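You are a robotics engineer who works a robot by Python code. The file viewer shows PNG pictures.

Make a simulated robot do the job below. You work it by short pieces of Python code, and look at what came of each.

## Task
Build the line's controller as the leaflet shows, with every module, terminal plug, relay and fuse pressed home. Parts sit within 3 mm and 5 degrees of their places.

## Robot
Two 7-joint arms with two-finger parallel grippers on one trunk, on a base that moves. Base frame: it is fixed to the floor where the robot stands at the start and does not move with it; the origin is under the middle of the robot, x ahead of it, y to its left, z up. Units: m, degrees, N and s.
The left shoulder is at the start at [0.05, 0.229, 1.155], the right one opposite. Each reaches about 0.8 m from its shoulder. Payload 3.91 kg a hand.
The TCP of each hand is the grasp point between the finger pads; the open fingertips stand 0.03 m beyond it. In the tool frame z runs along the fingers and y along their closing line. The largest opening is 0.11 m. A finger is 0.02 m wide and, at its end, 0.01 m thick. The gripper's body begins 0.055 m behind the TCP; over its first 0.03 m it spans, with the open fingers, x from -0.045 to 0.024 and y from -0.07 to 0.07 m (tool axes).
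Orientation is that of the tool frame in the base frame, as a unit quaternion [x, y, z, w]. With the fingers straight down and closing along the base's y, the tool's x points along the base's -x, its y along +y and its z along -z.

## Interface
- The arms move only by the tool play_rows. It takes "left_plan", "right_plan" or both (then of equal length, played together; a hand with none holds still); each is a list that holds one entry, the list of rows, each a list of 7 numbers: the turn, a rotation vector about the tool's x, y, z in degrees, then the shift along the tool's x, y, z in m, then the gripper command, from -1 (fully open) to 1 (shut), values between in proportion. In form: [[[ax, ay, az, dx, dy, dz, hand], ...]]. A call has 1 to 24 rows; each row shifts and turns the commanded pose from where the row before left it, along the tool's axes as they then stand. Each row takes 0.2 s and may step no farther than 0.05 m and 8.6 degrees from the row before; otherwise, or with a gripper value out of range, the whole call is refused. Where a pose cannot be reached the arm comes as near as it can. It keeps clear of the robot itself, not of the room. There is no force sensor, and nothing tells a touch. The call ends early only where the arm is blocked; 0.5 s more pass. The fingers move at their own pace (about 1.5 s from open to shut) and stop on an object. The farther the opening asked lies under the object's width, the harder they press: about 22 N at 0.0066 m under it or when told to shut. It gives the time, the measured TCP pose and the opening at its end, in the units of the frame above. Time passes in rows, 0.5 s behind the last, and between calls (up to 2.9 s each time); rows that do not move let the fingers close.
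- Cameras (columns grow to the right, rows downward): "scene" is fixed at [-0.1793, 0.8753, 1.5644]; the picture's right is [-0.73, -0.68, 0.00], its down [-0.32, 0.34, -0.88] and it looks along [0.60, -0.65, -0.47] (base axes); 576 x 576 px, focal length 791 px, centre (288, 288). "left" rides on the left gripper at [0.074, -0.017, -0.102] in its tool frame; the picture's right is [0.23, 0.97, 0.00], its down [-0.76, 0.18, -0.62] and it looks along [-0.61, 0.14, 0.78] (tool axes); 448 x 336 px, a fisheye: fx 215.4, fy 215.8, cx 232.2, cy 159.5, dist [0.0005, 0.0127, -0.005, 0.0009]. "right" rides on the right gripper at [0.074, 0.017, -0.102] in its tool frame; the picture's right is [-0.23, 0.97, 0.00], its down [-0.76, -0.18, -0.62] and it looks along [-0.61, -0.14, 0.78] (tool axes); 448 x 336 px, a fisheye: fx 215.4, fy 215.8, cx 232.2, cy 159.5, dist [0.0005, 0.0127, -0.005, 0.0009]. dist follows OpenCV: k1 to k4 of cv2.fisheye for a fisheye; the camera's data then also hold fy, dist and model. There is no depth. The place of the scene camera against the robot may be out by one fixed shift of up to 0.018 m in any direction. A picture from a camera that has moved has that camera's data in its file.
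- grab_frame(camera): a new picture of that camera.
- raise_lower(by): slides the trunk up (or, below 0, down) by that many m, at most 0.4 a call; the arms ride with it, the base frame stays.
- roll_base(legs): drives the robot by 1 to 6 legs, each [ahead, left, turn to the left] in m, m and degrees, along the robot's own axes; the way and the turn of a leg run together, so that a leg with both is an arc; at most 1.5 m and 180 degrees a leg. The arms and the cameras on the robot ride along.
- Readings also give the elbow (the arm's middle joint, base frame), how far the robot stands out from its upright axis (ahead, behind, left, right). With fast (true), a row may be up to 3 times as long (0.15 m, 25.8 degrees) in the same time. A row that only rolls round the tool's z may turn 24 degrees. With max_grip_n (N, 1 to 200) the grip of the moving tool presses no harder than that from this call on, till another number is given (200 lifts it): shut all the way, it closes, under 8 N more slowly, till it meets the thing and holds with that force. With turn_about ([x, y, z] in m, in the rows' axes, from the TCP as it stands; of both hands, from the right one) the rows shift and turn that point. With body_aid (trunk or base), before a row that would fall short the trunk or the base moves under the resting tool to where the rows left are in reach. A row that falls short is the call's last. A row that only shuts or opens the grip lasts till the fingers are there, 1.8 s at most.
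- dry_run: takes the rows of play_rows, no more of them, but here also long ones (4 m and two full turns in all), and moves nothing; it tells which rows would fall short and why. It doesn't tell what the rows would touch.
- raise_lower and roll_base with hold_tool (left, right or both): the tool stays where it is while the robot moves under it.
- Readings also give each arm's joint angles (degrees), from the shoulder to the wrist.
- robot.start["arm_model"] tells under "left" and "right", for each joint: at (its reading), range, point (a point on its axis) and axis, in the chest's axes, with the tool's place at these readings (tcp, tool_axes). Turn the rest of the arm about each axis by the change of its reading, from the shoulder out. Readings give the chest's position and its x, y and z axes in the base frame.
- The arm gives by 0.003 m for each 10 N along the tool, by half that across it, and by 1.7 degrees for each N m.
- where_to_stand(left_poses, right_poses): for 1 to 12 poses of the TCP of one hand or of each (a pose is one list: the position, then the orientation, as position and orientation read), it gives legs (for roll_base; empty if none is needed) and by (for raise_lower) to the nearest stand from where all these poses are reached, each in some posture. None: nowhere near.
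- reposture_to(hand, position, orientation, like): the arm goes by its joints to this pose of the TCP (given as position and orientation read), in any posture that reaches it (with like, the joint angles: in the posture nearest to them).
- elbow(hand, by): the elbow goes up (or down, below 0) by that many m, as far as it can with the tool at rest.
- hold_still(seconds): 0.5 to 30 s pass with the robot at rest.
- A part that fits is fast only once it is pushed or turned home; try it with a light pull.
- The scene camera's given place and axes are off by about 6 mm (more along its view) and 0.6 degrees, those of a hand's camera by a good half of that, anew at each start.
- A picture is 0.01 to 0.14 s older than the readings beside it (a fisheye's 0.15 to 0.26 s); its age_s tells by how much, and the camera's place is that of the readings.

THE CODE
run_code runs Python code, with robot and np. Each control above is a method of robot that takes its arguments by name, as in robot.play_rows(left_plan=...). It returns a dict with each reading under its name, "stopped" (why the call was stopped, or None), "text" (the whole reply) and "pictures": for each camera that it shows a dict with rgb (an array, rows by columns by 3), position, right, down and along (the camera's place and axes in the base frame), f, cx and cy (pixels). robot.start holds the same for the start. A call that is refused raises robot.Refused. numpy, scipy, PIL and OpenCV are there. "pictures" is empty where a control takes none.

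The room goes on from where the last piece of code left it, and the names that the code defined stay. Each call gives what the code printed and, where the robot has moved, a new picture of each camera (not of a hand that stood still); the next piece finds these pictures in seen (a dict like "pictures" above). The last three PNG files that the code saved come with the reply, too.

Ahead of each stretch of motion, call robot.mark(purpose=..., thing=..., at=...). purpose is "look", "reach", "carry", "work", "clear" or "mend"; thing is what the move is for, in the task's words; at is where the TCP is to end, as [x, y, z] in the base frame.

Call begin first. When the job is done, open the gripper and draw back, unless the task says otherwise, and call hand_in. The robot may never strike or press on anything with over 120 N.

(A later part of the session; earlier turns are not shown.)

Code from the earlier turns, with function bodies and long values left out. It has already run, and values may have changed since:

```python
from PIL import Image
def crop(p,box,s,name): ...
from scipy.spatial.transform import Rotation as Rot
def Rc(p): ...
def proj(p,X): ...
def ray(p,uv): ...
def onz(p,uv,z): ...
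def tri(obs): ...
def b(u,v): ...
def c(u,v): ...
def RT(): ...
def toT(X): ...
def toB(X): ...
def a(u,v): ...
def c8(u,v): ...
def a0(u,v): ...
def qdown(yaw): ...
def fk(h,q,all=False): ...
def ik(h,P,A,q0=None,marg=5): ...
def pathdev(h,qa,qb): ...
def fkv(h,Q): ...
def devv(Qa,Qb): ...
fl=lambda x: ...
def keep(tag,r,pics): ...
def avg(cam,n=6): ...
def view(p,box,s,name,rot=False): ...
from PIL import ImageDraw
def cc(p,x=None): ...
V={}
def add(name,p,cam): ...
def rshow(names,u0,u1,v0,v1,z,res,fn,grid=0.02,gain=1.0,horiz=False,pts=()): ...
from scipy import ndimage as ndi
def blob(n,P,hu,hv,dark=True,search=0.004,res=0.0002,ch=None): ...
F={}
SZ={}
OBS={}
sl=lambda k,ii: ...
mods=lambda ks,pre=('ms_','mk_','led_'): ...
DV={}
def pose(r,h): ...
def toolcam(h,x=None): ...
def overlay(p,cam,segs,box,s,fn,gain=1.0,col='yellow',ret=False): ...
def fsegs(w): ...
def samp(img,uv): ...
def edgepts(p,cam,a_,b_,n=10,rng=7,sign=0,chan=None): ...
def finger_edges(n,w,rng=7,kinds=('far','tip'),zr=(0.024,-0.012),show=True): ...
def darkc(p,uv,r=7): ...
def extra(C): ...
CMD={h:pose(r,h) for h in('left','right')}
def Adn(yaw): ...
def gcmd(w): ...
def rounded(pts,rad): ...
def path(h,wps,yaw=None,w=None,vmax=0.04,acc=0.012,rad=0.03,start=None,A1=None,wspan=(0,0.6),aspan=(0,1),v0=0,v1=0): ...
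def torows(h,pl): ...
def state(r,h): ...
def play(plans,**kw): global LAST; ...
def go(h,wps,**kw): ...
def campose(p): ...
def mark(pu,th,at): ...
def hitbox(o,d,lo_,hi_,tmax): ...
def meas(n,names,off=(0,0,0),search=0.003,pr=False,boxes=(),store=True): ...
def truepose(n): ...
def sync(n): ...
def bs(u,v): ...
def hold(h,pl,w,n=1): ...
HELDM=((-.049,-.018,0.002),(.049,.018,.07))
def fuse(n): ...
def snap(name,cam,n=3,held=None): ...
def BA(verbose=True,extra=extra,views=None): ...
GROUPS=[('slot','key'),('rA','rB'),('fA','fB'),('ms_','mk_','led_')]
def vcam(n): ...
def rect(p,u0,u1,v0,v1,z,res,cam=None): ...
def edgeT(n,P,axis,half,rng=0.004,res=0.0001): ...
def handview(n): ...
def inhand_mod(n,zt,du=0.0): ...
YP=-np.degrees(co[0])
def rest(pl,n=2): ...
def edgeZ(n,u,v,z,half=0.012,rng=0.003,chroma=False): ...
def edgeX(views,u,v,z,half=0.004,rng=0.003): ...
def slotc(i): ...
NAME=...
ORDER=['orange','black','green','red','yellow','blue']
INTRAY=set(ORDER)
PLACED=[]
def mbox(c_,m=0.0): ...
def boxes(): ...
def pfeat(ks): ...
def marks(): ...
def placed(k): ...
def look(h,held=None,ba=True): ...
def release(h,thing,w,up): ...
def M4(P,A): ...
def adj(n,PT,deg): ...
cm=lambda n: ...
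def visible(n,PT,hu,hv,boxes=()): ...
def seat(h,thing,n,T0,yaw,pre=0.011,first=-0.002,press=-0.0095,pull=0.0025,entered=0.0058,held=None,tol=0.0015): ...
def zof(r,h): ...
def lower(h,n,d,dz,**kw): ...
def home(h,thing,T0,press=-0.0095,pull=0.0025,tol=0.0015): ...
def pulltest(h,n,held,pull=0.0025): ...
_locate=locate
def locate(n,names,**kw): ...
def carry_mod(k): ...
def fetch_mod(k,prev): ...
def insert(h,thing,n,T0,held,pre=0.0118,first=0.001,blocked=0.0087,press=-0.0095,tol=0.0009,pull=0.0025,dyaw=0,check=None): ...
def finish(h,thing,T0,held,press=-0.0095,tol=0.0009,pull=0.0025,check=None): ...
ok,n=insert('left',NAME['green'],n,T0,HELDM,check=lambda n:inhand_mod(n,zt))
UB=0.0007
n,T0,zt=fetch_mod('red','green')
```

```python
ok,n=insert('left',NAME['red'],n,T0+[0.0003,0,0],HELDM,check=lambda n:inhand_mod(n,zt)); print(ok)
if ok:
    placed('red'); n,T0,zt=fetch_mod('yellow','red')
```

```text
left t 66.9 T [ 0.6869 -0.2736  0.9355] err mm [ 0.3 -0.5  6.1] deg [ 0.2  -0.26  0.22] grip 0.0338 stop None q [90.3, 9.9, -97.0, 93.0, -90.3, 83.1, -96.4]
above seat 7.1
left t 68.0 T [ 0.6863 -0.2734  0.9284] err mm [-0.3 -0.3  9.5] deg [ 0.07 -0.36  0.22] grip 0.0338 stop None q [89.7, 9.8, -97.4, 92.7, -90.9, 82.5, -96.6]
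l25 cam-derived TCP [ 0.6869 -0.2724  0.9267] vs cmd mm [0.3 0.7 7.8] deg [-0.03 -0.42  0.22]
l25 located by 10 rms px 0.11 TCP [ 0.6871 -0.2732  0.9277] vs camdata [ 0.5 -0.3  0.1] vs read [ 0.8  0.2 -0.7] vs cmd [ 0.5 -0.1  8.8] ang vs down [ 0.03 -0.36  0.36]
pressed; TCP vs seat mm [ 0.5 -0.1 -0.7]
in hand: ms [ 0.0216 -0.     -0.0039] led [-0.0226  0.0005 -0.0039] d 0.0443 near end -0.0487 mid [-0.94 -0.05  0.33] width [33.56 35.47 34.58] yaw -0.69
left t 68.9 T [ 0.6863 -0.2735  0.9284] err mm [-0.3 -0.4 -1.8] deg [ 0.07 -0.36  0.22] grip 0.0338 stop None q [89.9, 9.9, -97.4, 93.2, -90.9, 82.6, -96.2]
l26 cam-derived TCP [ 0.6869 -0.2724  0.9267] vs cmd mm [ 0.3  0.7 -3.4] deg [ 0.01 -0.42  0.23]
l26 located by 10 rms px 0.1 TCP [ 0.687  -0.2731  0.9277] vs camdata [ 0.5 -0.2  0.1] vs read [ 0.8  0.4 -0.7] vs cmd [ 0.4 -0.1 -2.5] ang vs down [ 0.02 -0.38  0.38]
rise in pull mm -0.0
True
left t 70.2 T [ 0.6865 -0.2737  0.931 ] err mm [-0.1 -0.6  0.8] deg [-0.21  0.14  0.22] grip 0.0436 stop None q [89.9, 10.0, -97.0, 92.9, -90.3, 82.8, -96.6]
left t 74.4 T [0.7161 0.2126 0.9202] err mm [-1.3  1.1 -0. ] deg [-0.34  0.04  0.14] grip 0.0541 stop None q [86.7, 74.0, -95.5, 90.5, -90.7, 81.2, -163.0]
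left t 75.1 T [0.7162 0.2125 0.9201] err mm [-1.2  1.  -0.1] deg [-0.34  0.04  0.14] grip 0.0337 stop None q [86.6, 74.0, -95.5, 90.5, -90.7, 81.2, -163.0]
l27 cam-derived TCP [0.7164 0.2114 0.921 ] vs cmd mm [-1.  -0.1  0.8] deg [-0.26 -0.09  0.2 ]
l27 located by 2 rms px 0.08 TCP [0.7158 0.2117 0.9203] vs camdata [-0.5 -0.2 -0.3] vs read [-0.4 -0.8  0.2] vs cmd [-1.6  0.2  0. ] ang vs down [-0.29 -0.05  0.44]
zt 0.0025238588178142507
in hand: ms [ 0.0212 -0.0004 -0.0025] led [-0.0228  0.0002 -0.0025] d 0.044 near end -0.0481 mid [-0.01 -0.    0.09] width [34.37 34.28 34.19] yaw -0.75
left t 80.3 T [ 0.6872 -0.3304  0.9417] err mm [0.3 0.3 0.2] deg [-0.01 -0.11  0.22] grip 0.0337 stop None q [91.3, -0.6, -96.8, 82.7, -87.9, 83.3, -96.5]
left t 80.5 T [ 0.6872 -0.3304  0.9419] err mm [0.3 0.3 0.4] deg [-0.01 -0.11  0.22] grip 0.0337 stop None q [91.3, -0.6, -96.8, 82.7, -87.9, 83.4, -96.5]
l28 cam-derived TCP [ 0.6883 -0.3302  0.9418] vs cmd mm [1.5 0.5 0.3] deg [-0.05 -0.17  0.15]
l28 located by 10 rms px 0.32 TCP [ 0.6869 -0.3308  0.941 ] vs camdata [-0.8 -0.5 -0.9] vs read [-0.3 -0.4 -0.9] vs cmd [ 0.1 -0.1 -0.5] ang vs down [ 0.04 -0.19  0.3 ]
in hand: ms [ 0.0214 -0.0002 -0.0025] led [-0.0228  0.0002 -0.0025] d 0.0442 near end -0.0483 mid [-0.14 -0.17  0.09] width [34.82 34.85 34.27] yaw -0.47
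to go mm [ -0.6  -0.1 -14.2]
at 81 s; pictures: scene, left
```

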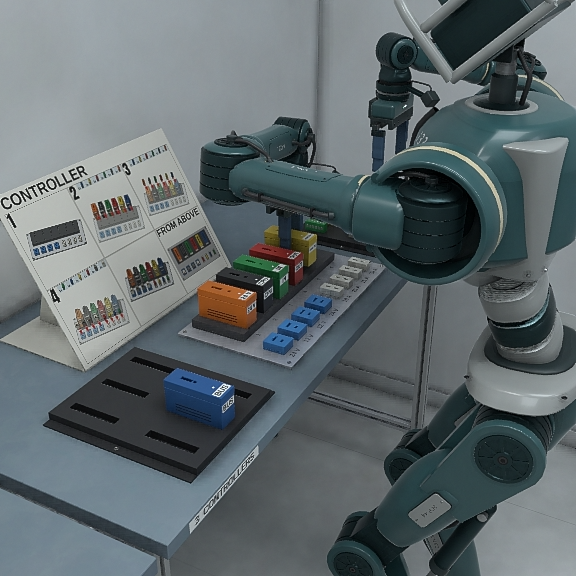

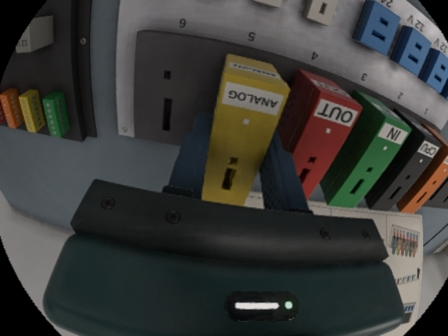

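```python
def tie(k,n):
    hd=V[n]['held']; V[n]['held']=None; meas(n,pfeat([k])); V[n]['held']=hd
ok,n=insert('left',NAME['yellow'],n,T0+[0.0004,0,0],HELDM,check=lambda n:inhand_mod(n,zt),dyaw=0.15); print(ok)
if ok:
    placed('yellow'); tie('yellow',n); tie('red','l25'); tie('green','l21'); tie('black','l16'); BA(views=[n])
    for k in PLACED: print(k,[np.round((F[f]-slotc(ORDER.index(k)))*1000,1) for f in pfeat([k])])
    n,T0,zt=fetch_mod('blue','yellow')
```

```text
left t 82.1 T [ 0.6872 -0.3316  0.9329] err mm [ 0.2 -0.9  4.8] deg [ 0.1  -0.13  0.07] grip 0.0337 stop None q [90.4, -0.9, -97.5, 82.3, -88.6, 82.6, -96.5]
above seat 5.8
left t 83.1 T [ 0.6877 -0.3318  0.9271] err mm [ 0.7 -1.1  9.5] deg [-0.01 -0.11  0.07] grip 0.0337 stop None q [89.8, -0.9, -97.9, 82.1, -89.1, 82.1, -96.6]
l29 cam-derived TCP [ 0.6875 -0.3312  0.9287] vs cmd mm [ 0.5 -0.5 11.1] deg [-0.04 -0.29  0.02]
l29 located by 8 rms px 0.24 TCP [ 0.6869 -0.3308  0.9271] vs camdata [-0.7  0.7 -0.8] vs read [-0.8  1.  -0. ] vs cmd [-0.  -0.1  9.4] ang vs down [-0.05 -0.23  0.35]
pressed; TCP vs seat mm [-0.  -0.1 -0.1]
in hand: ms [ 0.0213 -0.0003 -0.0025] led [-0.0228  0.0002 -0.0025] d 0.0441 near end -0.0482 mid [-0.08 -0.16  0.14] width [34.92 34.97 34.23] yaw -0.64
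left t 84.0 T [ 0.6877 -0.3317  0.9272] err mm [ 0.8 -1.  -2.4] deg [-0.23  0.03  0.07] grip 0.0337 stop None q [90.0, -0.7, -97.8, 82.6, -89.0, 82.1, -96.4]
l30 cam-derived TCP [ 0.6876 -0.3311  0.9287] vs cmd mm [ 0.6 -0.4 -0.8] deg [-0.11 -0.2  -0.  ]
l30 located by 8 rms px 0.25 TCP [ 0.687  -0.3307  0.9271] vs camdata [-0.7  0.7 -0.9] vs read [-0.7  1.1 -0.1] vs cmd [ 0.   0.  -2.5] ang vs down [-0.17 -0.15  0.35]
rise in pull mm 0.0
True
scene [-0.17  0.17  0.05] [6.2 4.9 7.6]
left [-0.47 -0.05  0.06] [-1.9 -3.1  0.1]
right [-0.08  0.32 -0.3 ] [-1.9  0.3  0.8]
l29 10 rms 0.07 max 0.18 pmk_red (array([0.02, 0.03, 0.01]), array([ 0.4, -0.6,  0.2]))
orange [array([19.3, -0. ,  0.4]), array([-5.4, -0.1,  0.4]), array([-24.3,   0.3,   0.4])]
black [array([20.1,  0.3,  0.4]), array([-2.9, -0.1,  0.4]), array([-24.3,   0. ,   0.5])]
green [array([20. , -0. ,  0.4]), array([-0.7,  0. ,  0.4]), array([-24.1,   0.2,   0.5])]
red [array([20.3, -0.3,  0.4]), array([ 2. , -0.3,  0.4]), array([-23.7,   0.1,   0.5])]
yellow [array([20.6, -0.4,  0.4]), array([-23.6,  -0.2,   0.4])]
left t 84.6 T [ 0.6883 -0.33    0.9314] err mm [1.3 0.7 1.8] deg [-0.34  0.04  0.07] grip 0.0438 stop None q [90.2, -0.6, -97.5, 82.4, -88.8, 82.3, -96.7]
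left t 88.8 T [0.5807 0.1403 0.9205] err mm [-2.2  0.1  0.4] deg [ 0.1  -0.13  0.03] grip 0.0538 stop None q [88.6, 92.2, -100.0, 127.7, -97.1, 81.0, -143.7]
left t 89.6 T [0.5807 0.1404 0.9204] err mm [-2.2  0.2  0.3] deg [ 0.09 -0.24  0.03] grip 0.0337 stop None q [88.6, 92.2, -100.0, 127.7, -97.1, 81.0, -143.7]
l31 cam-derived TCP [0.5808 0.1394 0.9203] vs cmd mm [-2.1 -0.9  0.2] deg [ 0.08 -0.26  0.15]
l31 located by 1 rms px 0.0 TCP [0.5813 0.1403 0.9207] vs camdata [0.5 0.4 0.3] vs read [ 0.6 -0.2  0.3] vs cmd [-1.7  0.   0.6] ang vs down [ 0.09 -0.26  0.36]
zt 0.003109840598875424
in hand: ms [ 0.0206  0.0001 -0.0031] led [-0.0225  0.0002 -0.0031] d 0.0431 near end -0.0474 mid [-0.09 -0.88  0.19] width [31.57 33.14 33.7 ] yaw -0.21
left t 95.1 T [ 0.6905 -0.3885  0.9431] err mm [3.  0.5 0.9] deg [ 0.09 -0.24  0.22] grip 0.0337 stop None q [91.5, -12.1, -97.0, 68.7, -86.0, 83.7, -99.1]
left t 95.4 T [ 0.6903 -0.3886  0.9442] err mm [2.8 0.4 2. ] deg [ 0.09 -0.24  0.22] grip 0.0337 stop None q [91.6, -12.1, -97.0, 68.7, -86.0, 83.8, -99.1]
l32 cam-derived TCP [ 0.69   -0.3886  0.9447] vs cmd mm [2.5 0.4 2.6] deg [ 0.14 -0.24  0.18]
l32 located by 7 rms px 0.56 TCP [ 0.6894 -0.3905  0.9447] vs camdata [-0.8 -1.9  0.2] vs read [-0.9 -1.9  0.5] vs cmd [ 1.9 -1.5  2.6] ang vs down [ 0.03 -0.26  0.28]
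in hand: ms [ 0.0215  0.0001 -0.0031] led [-0.0223  0.0002 -0.0031] d 0.0439 near end -0.0485 mid [-1.14 -0.95  0.28] width [33.57 33.7  33.9 ] yaw -0.16
to go mm [ -3.1   0.4 -15.9]
at 95 s; pictures: scene, left
```

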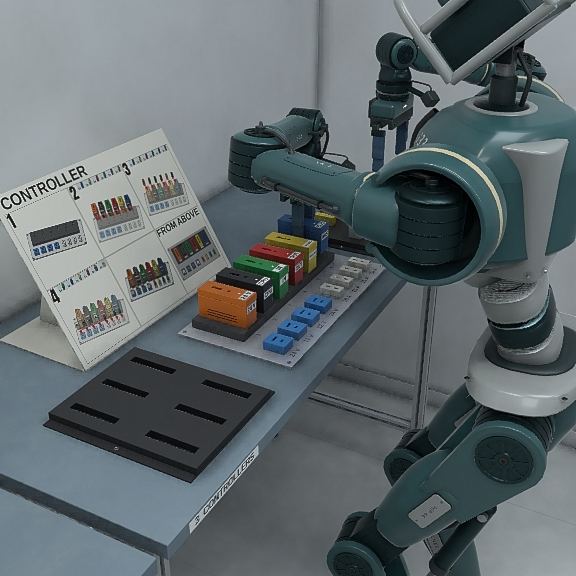

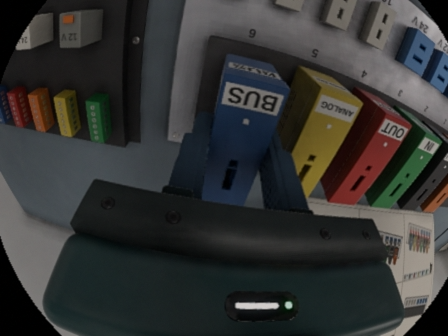

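```python
BA(views=[n]); print([(f,np.round(proj(vcam(n),toB(F[f]))[0]-OBS[(m,f)],2)) for (m,f) in OBS if m==n])
ZB=F['slot0'][2]
for m in('l24','l28','l29',n):
    print(m,'right edge',[round(edgeT(m,(u,-0.4215,ZB),1,.008,.003),5) for u in(0.645,0.675)],'near edge',round(edgeT(m,(0.635,-0.412,ZB),0,.005,.003),5), 'plate right',round(edgeT(m,(0.66,-0.445,ZB-.014),1,.008,.005),5))
off,_=inhand_mod(n,zt); T0=slotc(5)-off+[UB,0,0]; print(T0,toT(truepose(n)[0]))
```

```text
scene [-0.17  0.17  0.05] [6.2 4.9 7.8]
left [-0.47 -0.05  0.05] [-1.9 -3.1  0.1]
right [-0.08  0.32 -0.3 ] [-1.9  0.3  0.8]
l32 7 rms 0.06 max 0.15 pled_yellow (array([ 0.02, -0.07,  0.02]), array([-0.5, -0.6,  0.4]))
[('rA3', array([-0.02,  0.06])), ('rB3', array([0.05, 0.08])), ('fA0', array([ 0.02, -0.03])), ('fB0', array([-0.08,  0.02])), ('pms_red', array([-0.02, -0.  ])), ('pmk_red', array([0.01, 0.  ])), ('pled_yellow', array([-0.06, -0.15]))]
l24 right edge [-0.42227, -0.42205] near edge 0.63563 plate right -0.44658
l28 right edge [-0.42212, -0.42213] near edge 0.63515 plate right -0.44735
l29 right edge [-0.42203, -0.4219] near edge 0.63521 plate right -0.44708
l32 right edge [-0.42246, -0.42231] near edge 0.63533 plate right -0.4483
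in hand: ms [ 0.0215  0.0001 -0.0031] led [-0.0223  0.0002 -0.0031] d 0.0439 near end -0.0485 mid [-1.14 -0.16  0.28] width [33.57 35.28 33.9 ] yaw -0.16
[ 0.6869 -0.3889  0.9278] [ 0.6901 -0.3893  0.9437]
at 95 s; pictures: none, as the robot has not moved
```

```python
def approach(h,thing,n,T0,held,pre=0.0125):
    CMD[h]=(truepose(n)[0],CMD[h][1]); mark('carry',thing,T0)
    play({h:rest(path(h,[T0+[0,0,pre]],vmax=0.003,acc=0.003),1)}); n=look(h,held,ba=False); print('to go mm',np.round((T0-toT(truepose(n)[0]))*1000,1)); return n
T0=T0+[0.0003,-0.0002,0]
n=approach('left',NAME['blue'],n,T0,HELDM)
ok,n=insert('left',NAME['blue'],n,T0,HELDM,pre=0.0112,check=lambda n:inhand_mod(n,zt)); print(ok)
```

```text
left t 96.3 T [ 0.6866 -0.3873  0.9414] err mm [-0.7  1.8  1.1] deg [ 0.09 -0.24  0.22] grip 0.0337 stop None q [91.4, -11.9, -97.2, 69.5, -86.2, 83.5, -98.5]
l33 cam-derived TCP [ 0.6858 -0.388   0.9414] vs cmd mm [-1.4  1.1  1.1] deg [ 0.01 -0.21  0.23]
l33 located by 8 rms px 0.15 TCP [ 0.6873 -0.389   0.9415] vs camdata [ 1.1 -1.4  0.1] vs read [ 0.7 -1.7  0.1] vs cmd [0.1 0.1 1.2] ang vs down [ 0.11 -0.2   0.33]
to go mm [ -0.1  -0.1 -13.7]
left t 97.9 T [ 0.6884 -0.3894  0.9321] err mm [ 1.2 -0.3  3.3] deg [ 0.07 -0.36  0.22] grip 0.0337 stop None q [90.5, -12.1, -97.9, 69.0, -86.8, 82.7, -98.7]
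above seat 4.3
left t 99.0 T [ 0.6872 -0.3884  0.928 ] err mm [-0.   0.6  9.7] deg [-0.04 -0.34  0.22] grip 0.0337 stop None q [89.9, -12.2, -98.3, 68.9, -87.2, 82.2, -98.7]
l34 cam-derived TCP [ 0.6868 -0.3898  0.9272] vs cmd mm [-0.4 -0.7  9. ] deg [-0.09 -0.29  0.13]
l34 located by 5 rms px 0.13 TCP [ 0.6873 -0.3892  0.9275] vs camdata [ 0.3 -0.  -0.1] vs read [ 0.1 -0.7 -0.5] vs cmd [ 0.1 -0.1  9.2] ang vs down [-0.   -0.29  0.31]
pressed; TCP vs seat mm [ 0.1 -0.1 -0.3]
in hand: ms [ 0.0213  0.0001 -0.0031] led [-0.0223  0.0003 -0.0031] d 0.0436 near end -0.0483 mid [-1.04 -0.23  0.28] width [33.63 35.26 33.95] yaw -0.3
left t 99.9 T [ 0.6872 -0.3885  0.9281] err mm [-0.1  0.6 -1.9] deg [ 0.07 -0.36  0.22] grip 0.0337 stop None q [90.1, -12.1, -98.3, 69.2, -87.1, 82.2, -98.5]
l35 cam-derived TCP [ 0.6868 -0.3898  0.9273] vs cmd mm [-0.4 -0.7 -2.8] deg [-0.03 -0.28  0.13]
l35 located by 5 rms px 0.12 TCP [ 0.6874 -0.3892  0.9274] vs camdata [ 0.4  0.  -0.3] vs read [ 0.2 -0.6 -0.7] vs cmd [ 0.1 -0.1 -2.7] ang vs down [ 0.06 -0.29  0.32]
rise in pull mm -0.2
True
at 100 s; pictures: scene, left
```

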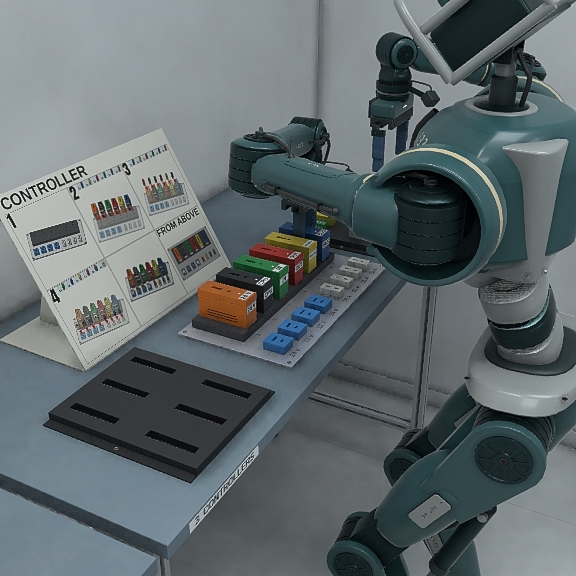

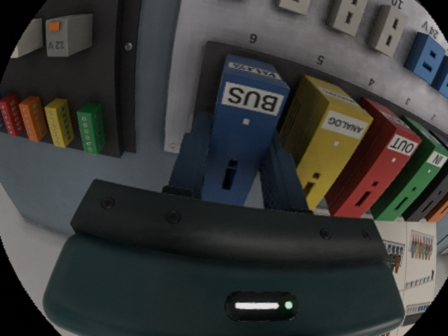

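```python
placed('blue'); tie('blue','l34')
def rshow(names,u0,u1,v0,v1,z,res,fn,grid=0.02,gain=1.0,horiz=False,pts=()):
    ims=[]
    for n in names:
        im,us,vs=rect(V[n],u0,u1,v0,v1,z,res,vcam(n)); im=Image.fromarray(np.clip(im*float(gain),0,255).astype(np.uint8)); d=ImageDraw.Draw(im)
        for u in np.arange(np.ceil(u0/grid)*grid,u1,grid):
            y=(u1-u)/res; d.line([(0,y),(10,y)],fill='cyan'); d.text((12,y-5),'%.3f'%u,fill='cyan')
        for v in np.arange(np.ceil(v0/grid)*grid,v1,grid):
            x=(v1-v)/res; d.line([(x,0),(x,10)],fill='cyan'); d.text((x-14,12),'%.3f'%v,fill='cyan')
        for P in pts:
            x=(v1-P[1])/res; y=(u1-P[0])/res; d.line([(x-4,y),(x+4,y)],fill='magenta'); d.line([(x,y-4),(x,y+4)],fill='magenta')
        d.text((40,im.height-12),n,fill='yellow'); ims.append(np.array(im))
    Image.fromarray(np.concatenate(ims,1 if horiz else 0)).save(fn)
snap('r2','right',5); V['r2']['w']=0.11; locate('r2',marks(),boxes=boxes())
rshow(['r2','l32'],0.70,0.78,-0.77,-0.46,0.884,0.00022,'a.png',grid=0.01,gain=1.4)
rshow(['r2'],0.52,0.78,-0.77,-0.46,0.884,0.00028,'b.png',grid=0.02,gain=1.4)
view(V['sc2'],(290,175,390,245),12,'c.png')
```

```text
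r2 cam-derived TCP [ 0.5814 -0.5518  1.0601] vs cmd mm [ 0.5  0.3 -0.3] deg [ 0.13  0.1  -0.17]
r2 located by 10 rms px 0.09 TCP [ 0.5817 -0.5531  1.0598] vs camdata [-0.6 -0.6  0. ] vs read [-1.5  0.1  0.3] vs cmd [ 0.9 -1.1 -0.6] ang vs down [-0.01  0.13  0.01]
at 100 s; pictures: a.png, b.png, c.png
```

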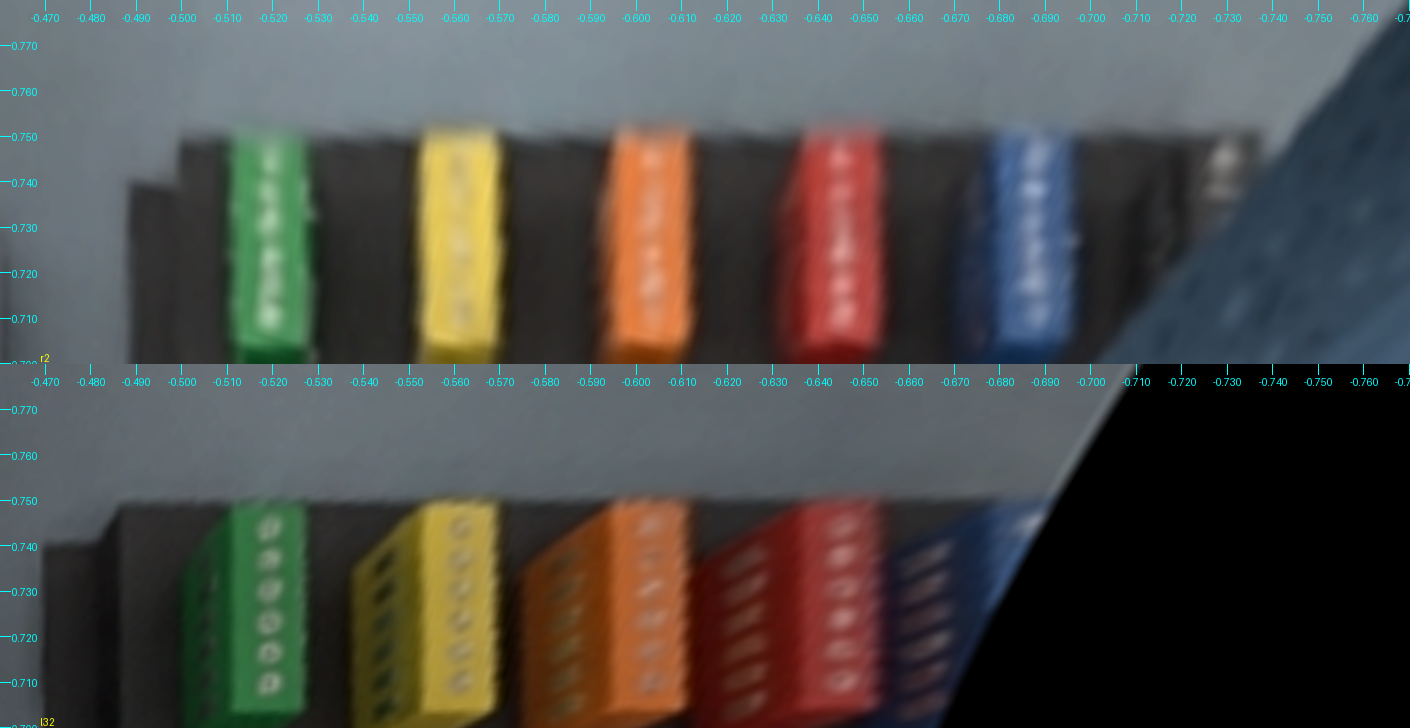

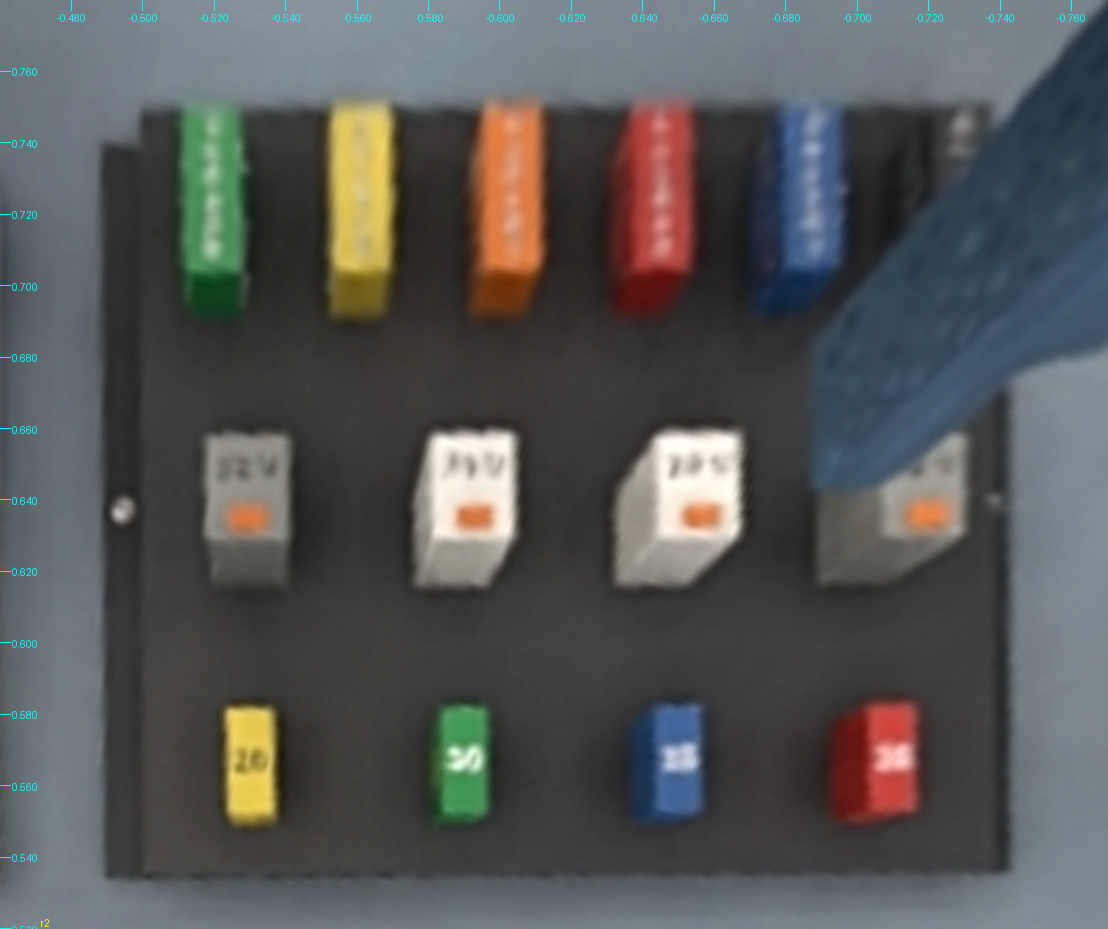

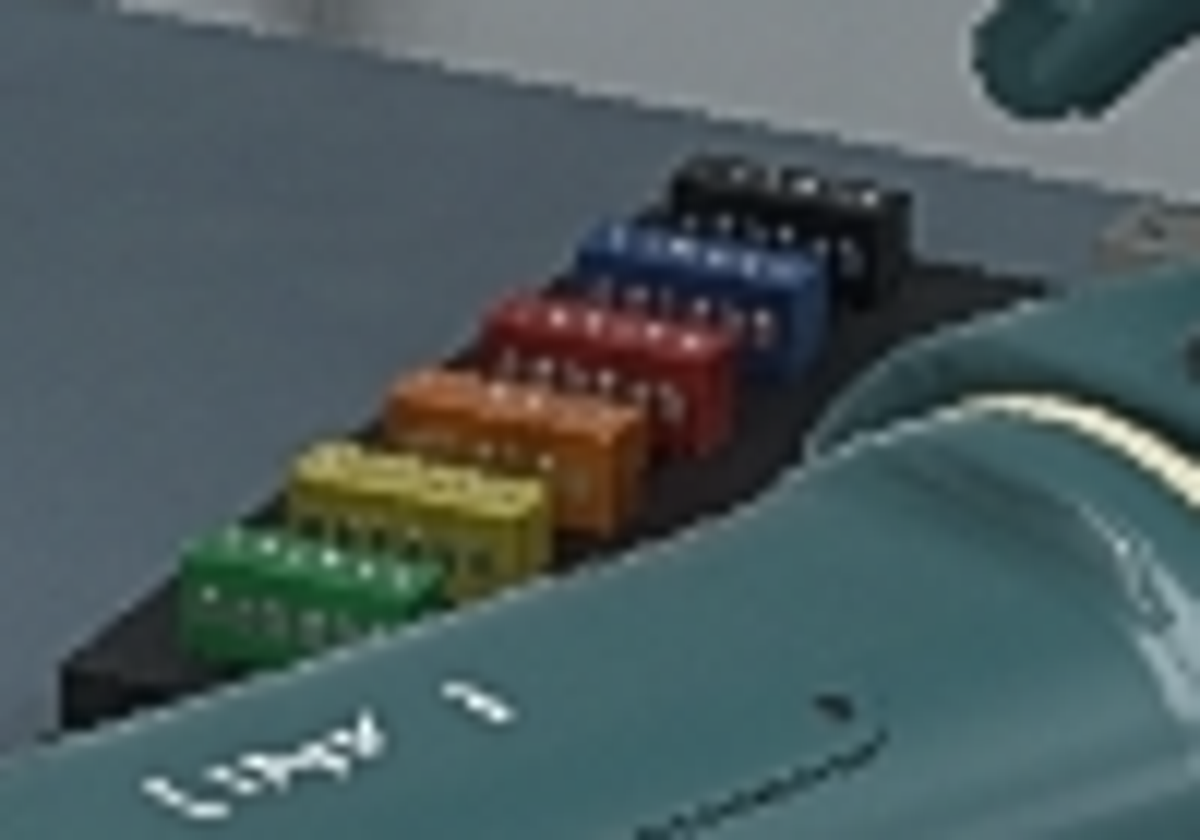

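```python
CMD['right']=(truepose('r2')[0],truepose('r2')[1])
PV={'green':-0.5195,'yellow':-0.5615,'orange':-0.6035,'red':-0.6455,'blue':-0.6875,'black':-0.7295}
P=toT(CMD['left'][0]); release('left',NAME['blue'],0.044,1.0)
plL=path('left',[(P[0],P[1],1.03),(0.66,0.11,1.15)],rad=0.06,vmax=0.045,acc=0.009,w=0.06,wspan=(.2,.8))
plR=path('right',[(0.7265,-0.6035,1.0),(0.7265,-0.6035,0.935)],yaw=0.2,w=0.030,rad=0.06,vmax=0.025,acc=0.006)
mark('reach','orange terminal plug',(0.7265,-0.6035,0.897))
play({'left':plL,'right':rest(plR)})
snap('r3','right',4)
rshow(['r3'],0.69,0.765,-0.75,-0.49,0.884,0.00018,'a.png',grid=0.01,gain=1.3)
rshow(['r3'],0.60,0.68,-0.75,-0.49,0.898,0.00018,'b.png',grid=0.01,gain=1.3)
```

```text
left t 100.5 T [ 0.6868 -0.3885  0.9293] err mm [-0.5  0.6 -0.7] deg [-0.04 -0.34  0.22] grip 0.0435 stop None q [90.2, -12.1, -98.2, 69.2, -87.1, 82.3, -98.5]
left t 104.7 T [0.6568 0.1102 1.1479] err mm [-3.2  0.2 -2.1] deg [-0.1   0.13 -0.01] grip 0.0602 stop None q [109.5, 69.9, -80.4, 106.3, -74.5, 114.5, -139.4]
right t 104.7 T [ 0.7263 -0.6027  0.9356] err mm [-0.2  0.8  0.6] deg [ 0.03  0.23 -0.26] grip 0.0302 stop None q [81.4, 66.1, -85.8, 98.6, 86.2, -87.0, 32.5]
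r3 cam-derived TCP [ 0.7265 -0.6028  0.9362] vs cmd mm [-0.   0.7  1.2] deg [ 0.06  0.16 -0.22]
at 105 s; pictures: scene, right, left, a.png, b.png
```

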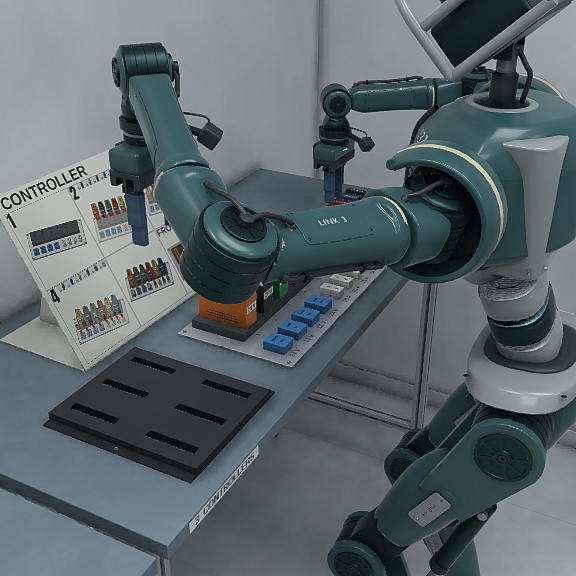

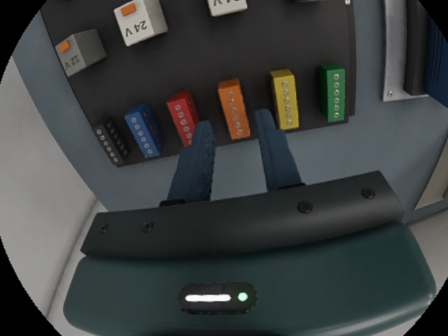

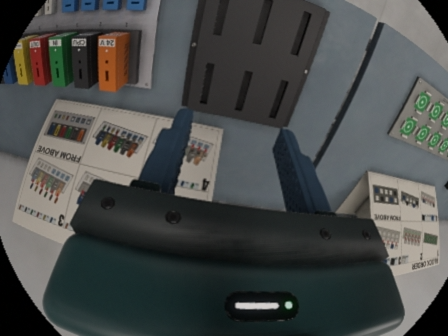

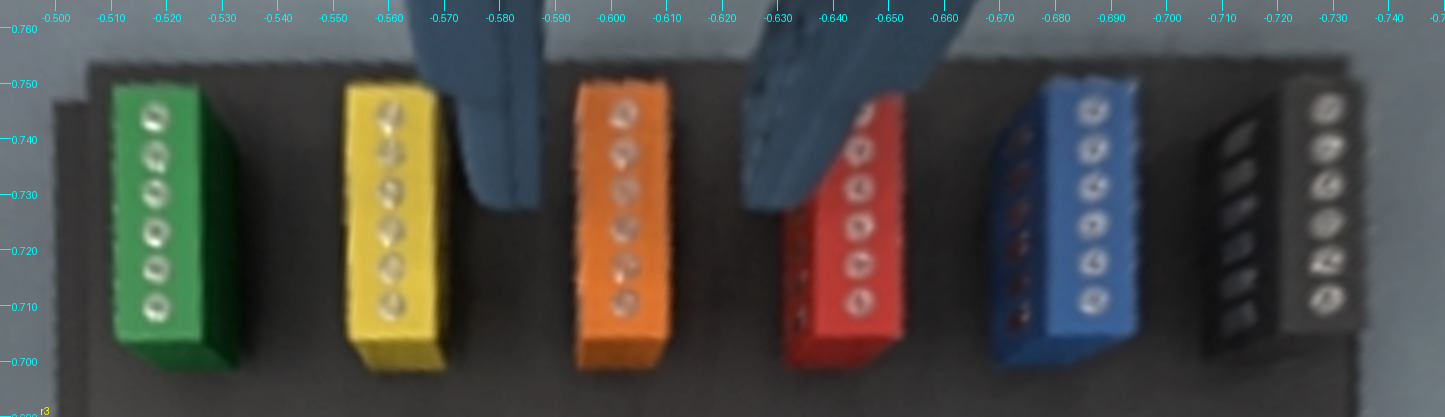

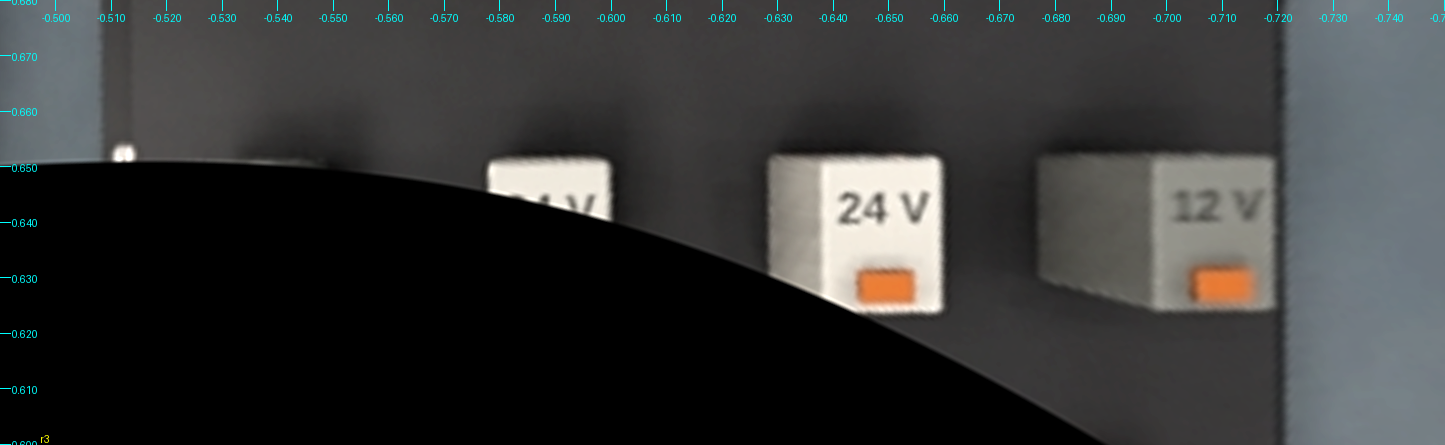

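```python
def blob(n,P,hu,hv,dark=True,search=0.004,res=0.0002):
    p=V[n]; P=np.array(P,float); m=0.003+search
    im,us,vs=rect(p,P[0]-hu-m,P[0]+hu+m,P[1]-hv-m,P[1]+hv+m,P[2],res); im=im.astype(float)
    g=(im[...,2]-im[...,0]) if dark=='o' else im.max(2) if dark else -im.min(2)
    k=ndi.uniform_filter(g,(max(1,int(2*hu/res)),max(1,int(2*hv/res))))
    ok=(np.abs(us-P[0])<=search)[:,None]&(np.abs(vs-P[1])<=search)[None]
    i,j=np.unravel_index(np.where(ok,k,1e9).argmin(),k.shape); cu,cv_=us[i],vs[j]; scr=(hu==0.0022); mg=0.0011 if scr else 0.0018
    for it in range(4):
        w=(np.abs(us-cu)<=hu+mg)[:,None]&(np.abs(vs-cv_)<=hv+mg)[None]
        ring=((np.abs(us-cu)<=hu+0.003)[:,None]&(np.abs(vs-cv_)<=hv+0.003)[None])&~w
        if not ring.any() or not w.any(): raise ValueError
        bg=np.median(g[ring]); lo_=np.percentile(g[w],3); con=bg-lo_
        W=np.clip((bg-g)/max(con,1e-6)-0.25,0,0.3 if scr else 0.6)*w
        if scr: W=ndi.grey_closing(W,size=(9,9))*w
        if W.sum()<=0: raise ValueError
        cu=(W.sum(1)@us)/W.sum(); cv_=(W.sum(0)@vs)/W.sum()
    X=np.array([cu,cv_,P[2]]); return proj(cc(p),toB(X))[0],X,con
PU={k:0.7269+(-0.518-v)*0.006 for k,v in PV.items()}
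SCW=(np.arange(6)-2.5)*0.00685
def tfeat(ks): return ['ts%d_%s'%(j,k) for k in ks for j in(0,2,3,5)]
for k in PV:
    for j in(0,2,3,5): f='ts%d_%s'%(j,k); F[f]=np.array([PU[k]+SCW[j],PV[k]+0.001,0.884]); SZ[f]=(0.0022,0.0022,False)
for i in range(4): F['rm%d'%i]=np.array([0.628,-0.5295-0.060*i,0.898]); SZ['rm%d'%i]=(0.0028,0.005,'o')
GROUPS+=[('ts',),('rm',)]
PTRAY=set(PV); RTRAY={0,1,2,3}
for m in('r3','l32','l34','l28'): print(m,len(meas(m,tfeat(PV)+sl('rm',range(4)),search=0.0025)))
meas('r2',sl('rm',range(4)),search=0.004,pr=True)
BA(views=['r2','r3','l32','l34','l28'])
for k in PV:
    X=np.array([F[f] for f in tfeat([k])]); print(k,X.mean(0),X[-1]-X[0])
for i in range(4): print(F['rm%d'%i])
```

```text
r3 21
l32 13
l34 7
l28 5
r2 rm0 [ 0.6291 -0.5291  0.898 ] [1.1 0.4] 96
r2 rm1 [ 0.6296 -0.5894  0.898 ] [1.6 0.1] 86
r2 rm2 [ 0.6299 -0.6496  0.898 ] [ 1.9 -0.1] 87
scene [-0.17  0.19  0.06] [5.9 5.  8. ]
left [-0.46 -0.06  0.07] [-1.8 -3.   0.1]
right [-0.01  0.29 -0.29] [-1.9  0.4  0.8]
l28 15 rms 0.18 max 0.83 slot5 (array([ 0.03, -0.03, -0.01]), array([-0.1, -0.4, -0.3]))
l32 20 rms 0.11 max 0.3 ts2_yellow (array([ 0.03, -0.06, -0.01]), array([-0.2, -0.6,  0.5]))
l34 13 rms 0.08 max 0.2 ts3_yellow (array([-0.03,  0.04,  0.05]), array([0. , 0.1, 0.1]))
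r2 13 rms 0.06 max 0.14 fB0 (array([ 0.05, -0.03,  0.03]), array([-0.1, -0.3,  0. ]))
r3 21 rms 0.08 max 0.38 ts2_yellow (array([-0.01,  0.  , -0.03]), array([-0. ,  0.1,  0.3]))
green [ 0.7262 -0.5184  0.8847] [0.0339 0.0002 0.    ]
yellow [ 0.7271 -0.5605  0.8847] [ 0.0361 -0.0011 -0.    ]
orange [ 0.727  -0.6023  0.8847] [ 0.034   0.0002 -0.    ]
red [ 0.7277 -0.6445  0.8842] [ 0.0343 -0.     -0.0007]
blue [ 0.7277 -0.6863  0.8847] [ 0.034   0.0001 -0.    ]
black [ 0.728  -0.7282  0.8847] [ 0.034  0.    -0.   ]
[ 0.6276 -0.5292  0.899 ]
[ 0.6282 -0.5893  0.899 ]
[ 0.6285 -0.6491  0.899 ]
[ 0.6291 -0.7093  0.899 ]
at 105 s; pictures: none, as the robot has not moved
```

```python
for key in [x for x in OBS if x[1].startswith('ts') and x[1].endswith('yellow')]: OBS.pop(key)
for key in [('l28','slot5')]: OBS.pop(key,None)
BA(verbose=False)
ZP=F['ts0_green'][2]-0.0004; HP=0.020
X=np.array([np.mean([F[f] for f in tfeat([k])],0) for k in('green','orange','blue','black')]); ii=[0,2,4,5]
cu=np.polyfit(ii,X[:,0],1); cv_=np.polyfit(ii,X[:,1],1); YT=np.degrees(cu[0]/0.042); print(ZP,cu,cv_,YT)
PC={k:np.array([np.polyval(cu,i),np.polyval(cv_,i),ZP]) for i,k in enumerate(PV)}
for j in(0,2,3,5): F['ts%d_red'%j][2]=ZP+0.0004
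PPLACED=[]; RPLACED=[]; FPLACED=[]
def boxes():
    bx=[mbox(slotc(i)) for i in range(6)]+[(PC[k]-[.023,.008,HP],PC[k]+[.023,.008,0]) for k in PTRAY]
    bx+=[(slotc(ORDER.index(k))+[-.013,-.008,0],slotc(ORDER.index(k))+[.034,.008,HP]) for k in PPLACED]
    bx+=[(F['rm%d'%i]+[-.004,-.011,-.035],F['rm%d'%i]+[.024,.011,-.001]) for i in RTRAY]
    bx+=[((F['rA%d'%i]+F['rB%d'%i])/2+[-.014,-.011,0],(F['rA%d'%i]+F['rB%d'%i])/2+[.014,.011,.035]) for i in RPLACED]
    bx+=[((F['fA%d'%i]+F['fB%d'%i])/2+[-.016,-.007,0],(F['fA%d'%i]+F['fB%d'%i])/2+[.016,.007,.02]) for i in FPLACED]
    return bx
EXTRA=[]
def marks():
    m=[a_+str(i) for a_ in('rA','rB') for i in range(4) if i not in RPLACED]+[a_+str(i) for a_ in('fA','fB') for i in range(4) if i not in FPLACED]
    m+=[f for k in ORDER for f in pfeat([k]) if k not in PPLACED or f.startswith('pled')]
    return m+tfeat([k for k in PTRAY if k!='yellow'])+sl('rm',RTRAY)+EXTRA
HELDP=((-.025,-.009,0.012),(.025,.009,.046))
P,A=truepose('r3'); CMD['right']=(P,Rot.from_matrix(np.array([A,CMD['right'][1]])).mean().as_matrix())
g=PC['orange']+[0,0,0.014]; mark('reach','orange terminal plug',g)
r=go('right',[g+[0,0,.02],g],yaw=YT,vmax=0.015,acc=0.006,aspan=(0,.5))
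r=play({'right':hold('right',[],0.0)})
PTRAY.discard('orange'); n=look('right',HELDP,ba=False); ng=n
zt=toT(truepose(n)[0])[2]-ZP; print('zt',zt,'plug - tcp',PC['orange']-toT(truepose(n)[0]))
handview(n); rshow(['H'],-0.04,0.04,-0.04,0.04,-zt,0.0001,'a.png',grid=0.005,gain=1.4)
```

```text
0.8842042217976908 [0.0003 0.7263] [-0.042  -0.5185] 0.44342881219228525
right t 106.1 T [ 0.7274 -0.6018  0.8975] err mm [ 0.4  0.6 -0.7] deg [ 0.03  0.23 -0.05] grip 0.0302 stop None q [77.1, 65.0, -87.1, 97.0, 83.7, -82.1, 31.8]
right t 106.9 T [ 0.7274 -0.6017  0.8975] err mm [ 0.4  0.7 -0.7] deg [ 0.03  0.23 -0.05] grip 0.015 stop None q [77.1, 65.0, -87.1, 97.0, 83.7, -82.1, 31.8]
r36 cam-derived TCP [ 0.7267 -0.6029  0.8976] vs cmd mm [-0.3 -0.5 -0.6] deg [ 0.11  0.14 -0.02]
r36 located by 14 rms px 0.11 TCP [ 0.7277 -0.6021  0.8974] vs camdata [ 0.6  0.2 -0.1] vs read [ 0.3 -0.4 -0.1] vs cmd [ 0.7  0.3 -0.8] ang vs down [0.03 0.19 0.5 ]
zt 0.013224399866797576 plug - tcp [-0.0007 -0.0003 -0.0132]
at 107 s; pictures: scene, right, a.png
```

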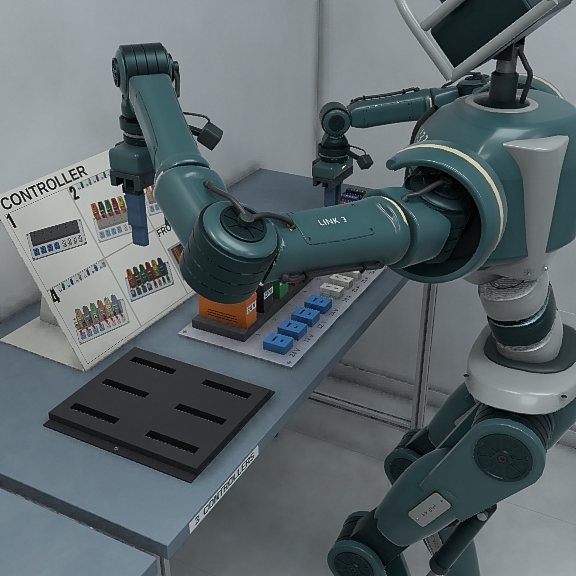

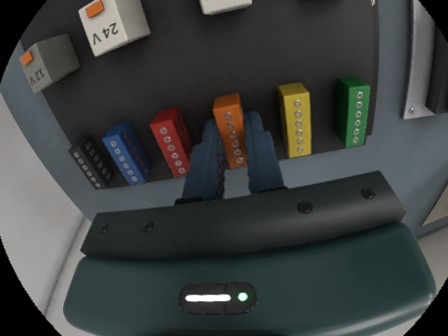

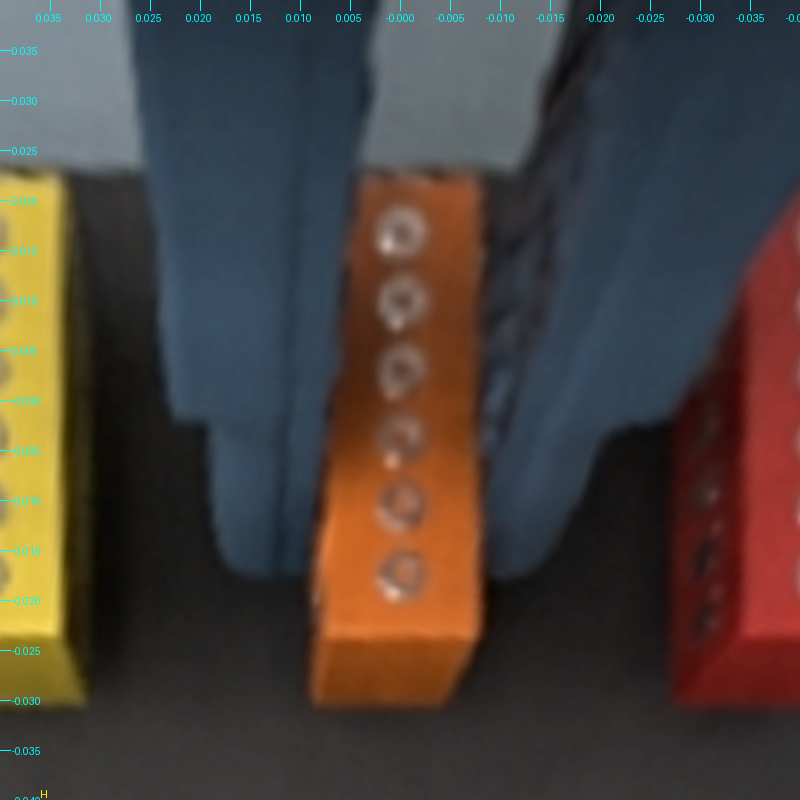

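```python
def inhand_box(n,zt,hl,hw,du=0.0,pr=True):
    handview(n); z=-zt
    en=edgeT('H',(du-hl,-0.001,z),0,hw*.45,.0025); ef=edgeT('H',(du+hl,-0.002,z),0,hw*.35,.0025)
    c0=(en+ef)/2; vl=edgeT('H',(en+.0022,hw,z),1,.0012,.0015); vr=edgeT('H',(en+.0022,-hw,z),1,.0012,.0015)
    if pr: print('in hand: near',round(en*1000,2),'far',round(ef*1000,2),'len',round((ef-en)*1000,2),'centre',round(c0*1000,2),'sides',round(vl*1000,2),round(vr*1000,2))
    return en,ef
inhand_box(ng,zt,.023,.008)
CMD['right']=((truepose(ng)[0]+CMD['right'][0])/2,CMD['right'][1]); g=toT(CMD['right'][0])
print(proj(vcam('sc'),toB([[0.722,-0.55,0.965],[0.72,-0.5,0.965]])))
mark('carry','orange terminal plug',slotc(0)+[.0107,0,HP+zt])
pl=path('right',[g+[0,0,0.014]],vmax=0.01,acc=0.006,v1=0.01)
pl+=path('right',[(g[0],g[1],1.003),(0.723,-0.545,1.003)],start=pl[-1],v0=0.01,vmax=0.03,acc=0.008,rad=0.04)
play({'right':rest(pl)})
n=look('right',HELDP); inhand_box(n,zt,.023,.008); snap('sc11','scene',10)
rshow([n],0.69,0.765,-0.66,-0.56,0.864,0.0001,'a.png',grid=0.005,gain=2.5)
c0=proj(vcam('sc11'),toB(toT(truepose(n)[0])-[0,0,.03]))[0].astype(int); print(c0)
view(V['sc11'],(c0[0]-25,c0[1]-22,c0[0]+25,c0[1]+22),20,'b.png')
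```

```text
in hand: near -23.74 far 23.21 len 46.95 centre -0.27 sides 8.14 -8.02
[[325.2501 181.2883]
 [315.5473 188.9201]]
right t 109.6 T [ 0.7223 -0.5448  1.0037] err mm [-0.7  0.2  0.7] deg [ 0.03  0.23 -0.05] grip 0.015 stop None q [90.1, 60.8, -84.2, 103.3, 91.7, -95.9, 42.1]
r37 cam-derived TCP [ 0.7221 -0.5444  1.0038] vs cmd mm [-0.9  0.6  0.8] deg [0.   0.17 0.02]
r37 located by 20 rms px 0.15 TCP [ 0.7224 -0.5453  1.0036] vs camdata [ 0.2 -0.7 -0.2] vs read [ 0.1 -0.5 -0.1] vs cmd [-0.6 -0.3  0.6] ang vs down [0.   0.13 0.49]
in hand: near -23.88 far 21.91 len 45.79 centre -0.99 sides 8.68 -7.93
[324 178]
at 110 s; pictures: scene, right, a.png, b.png
```

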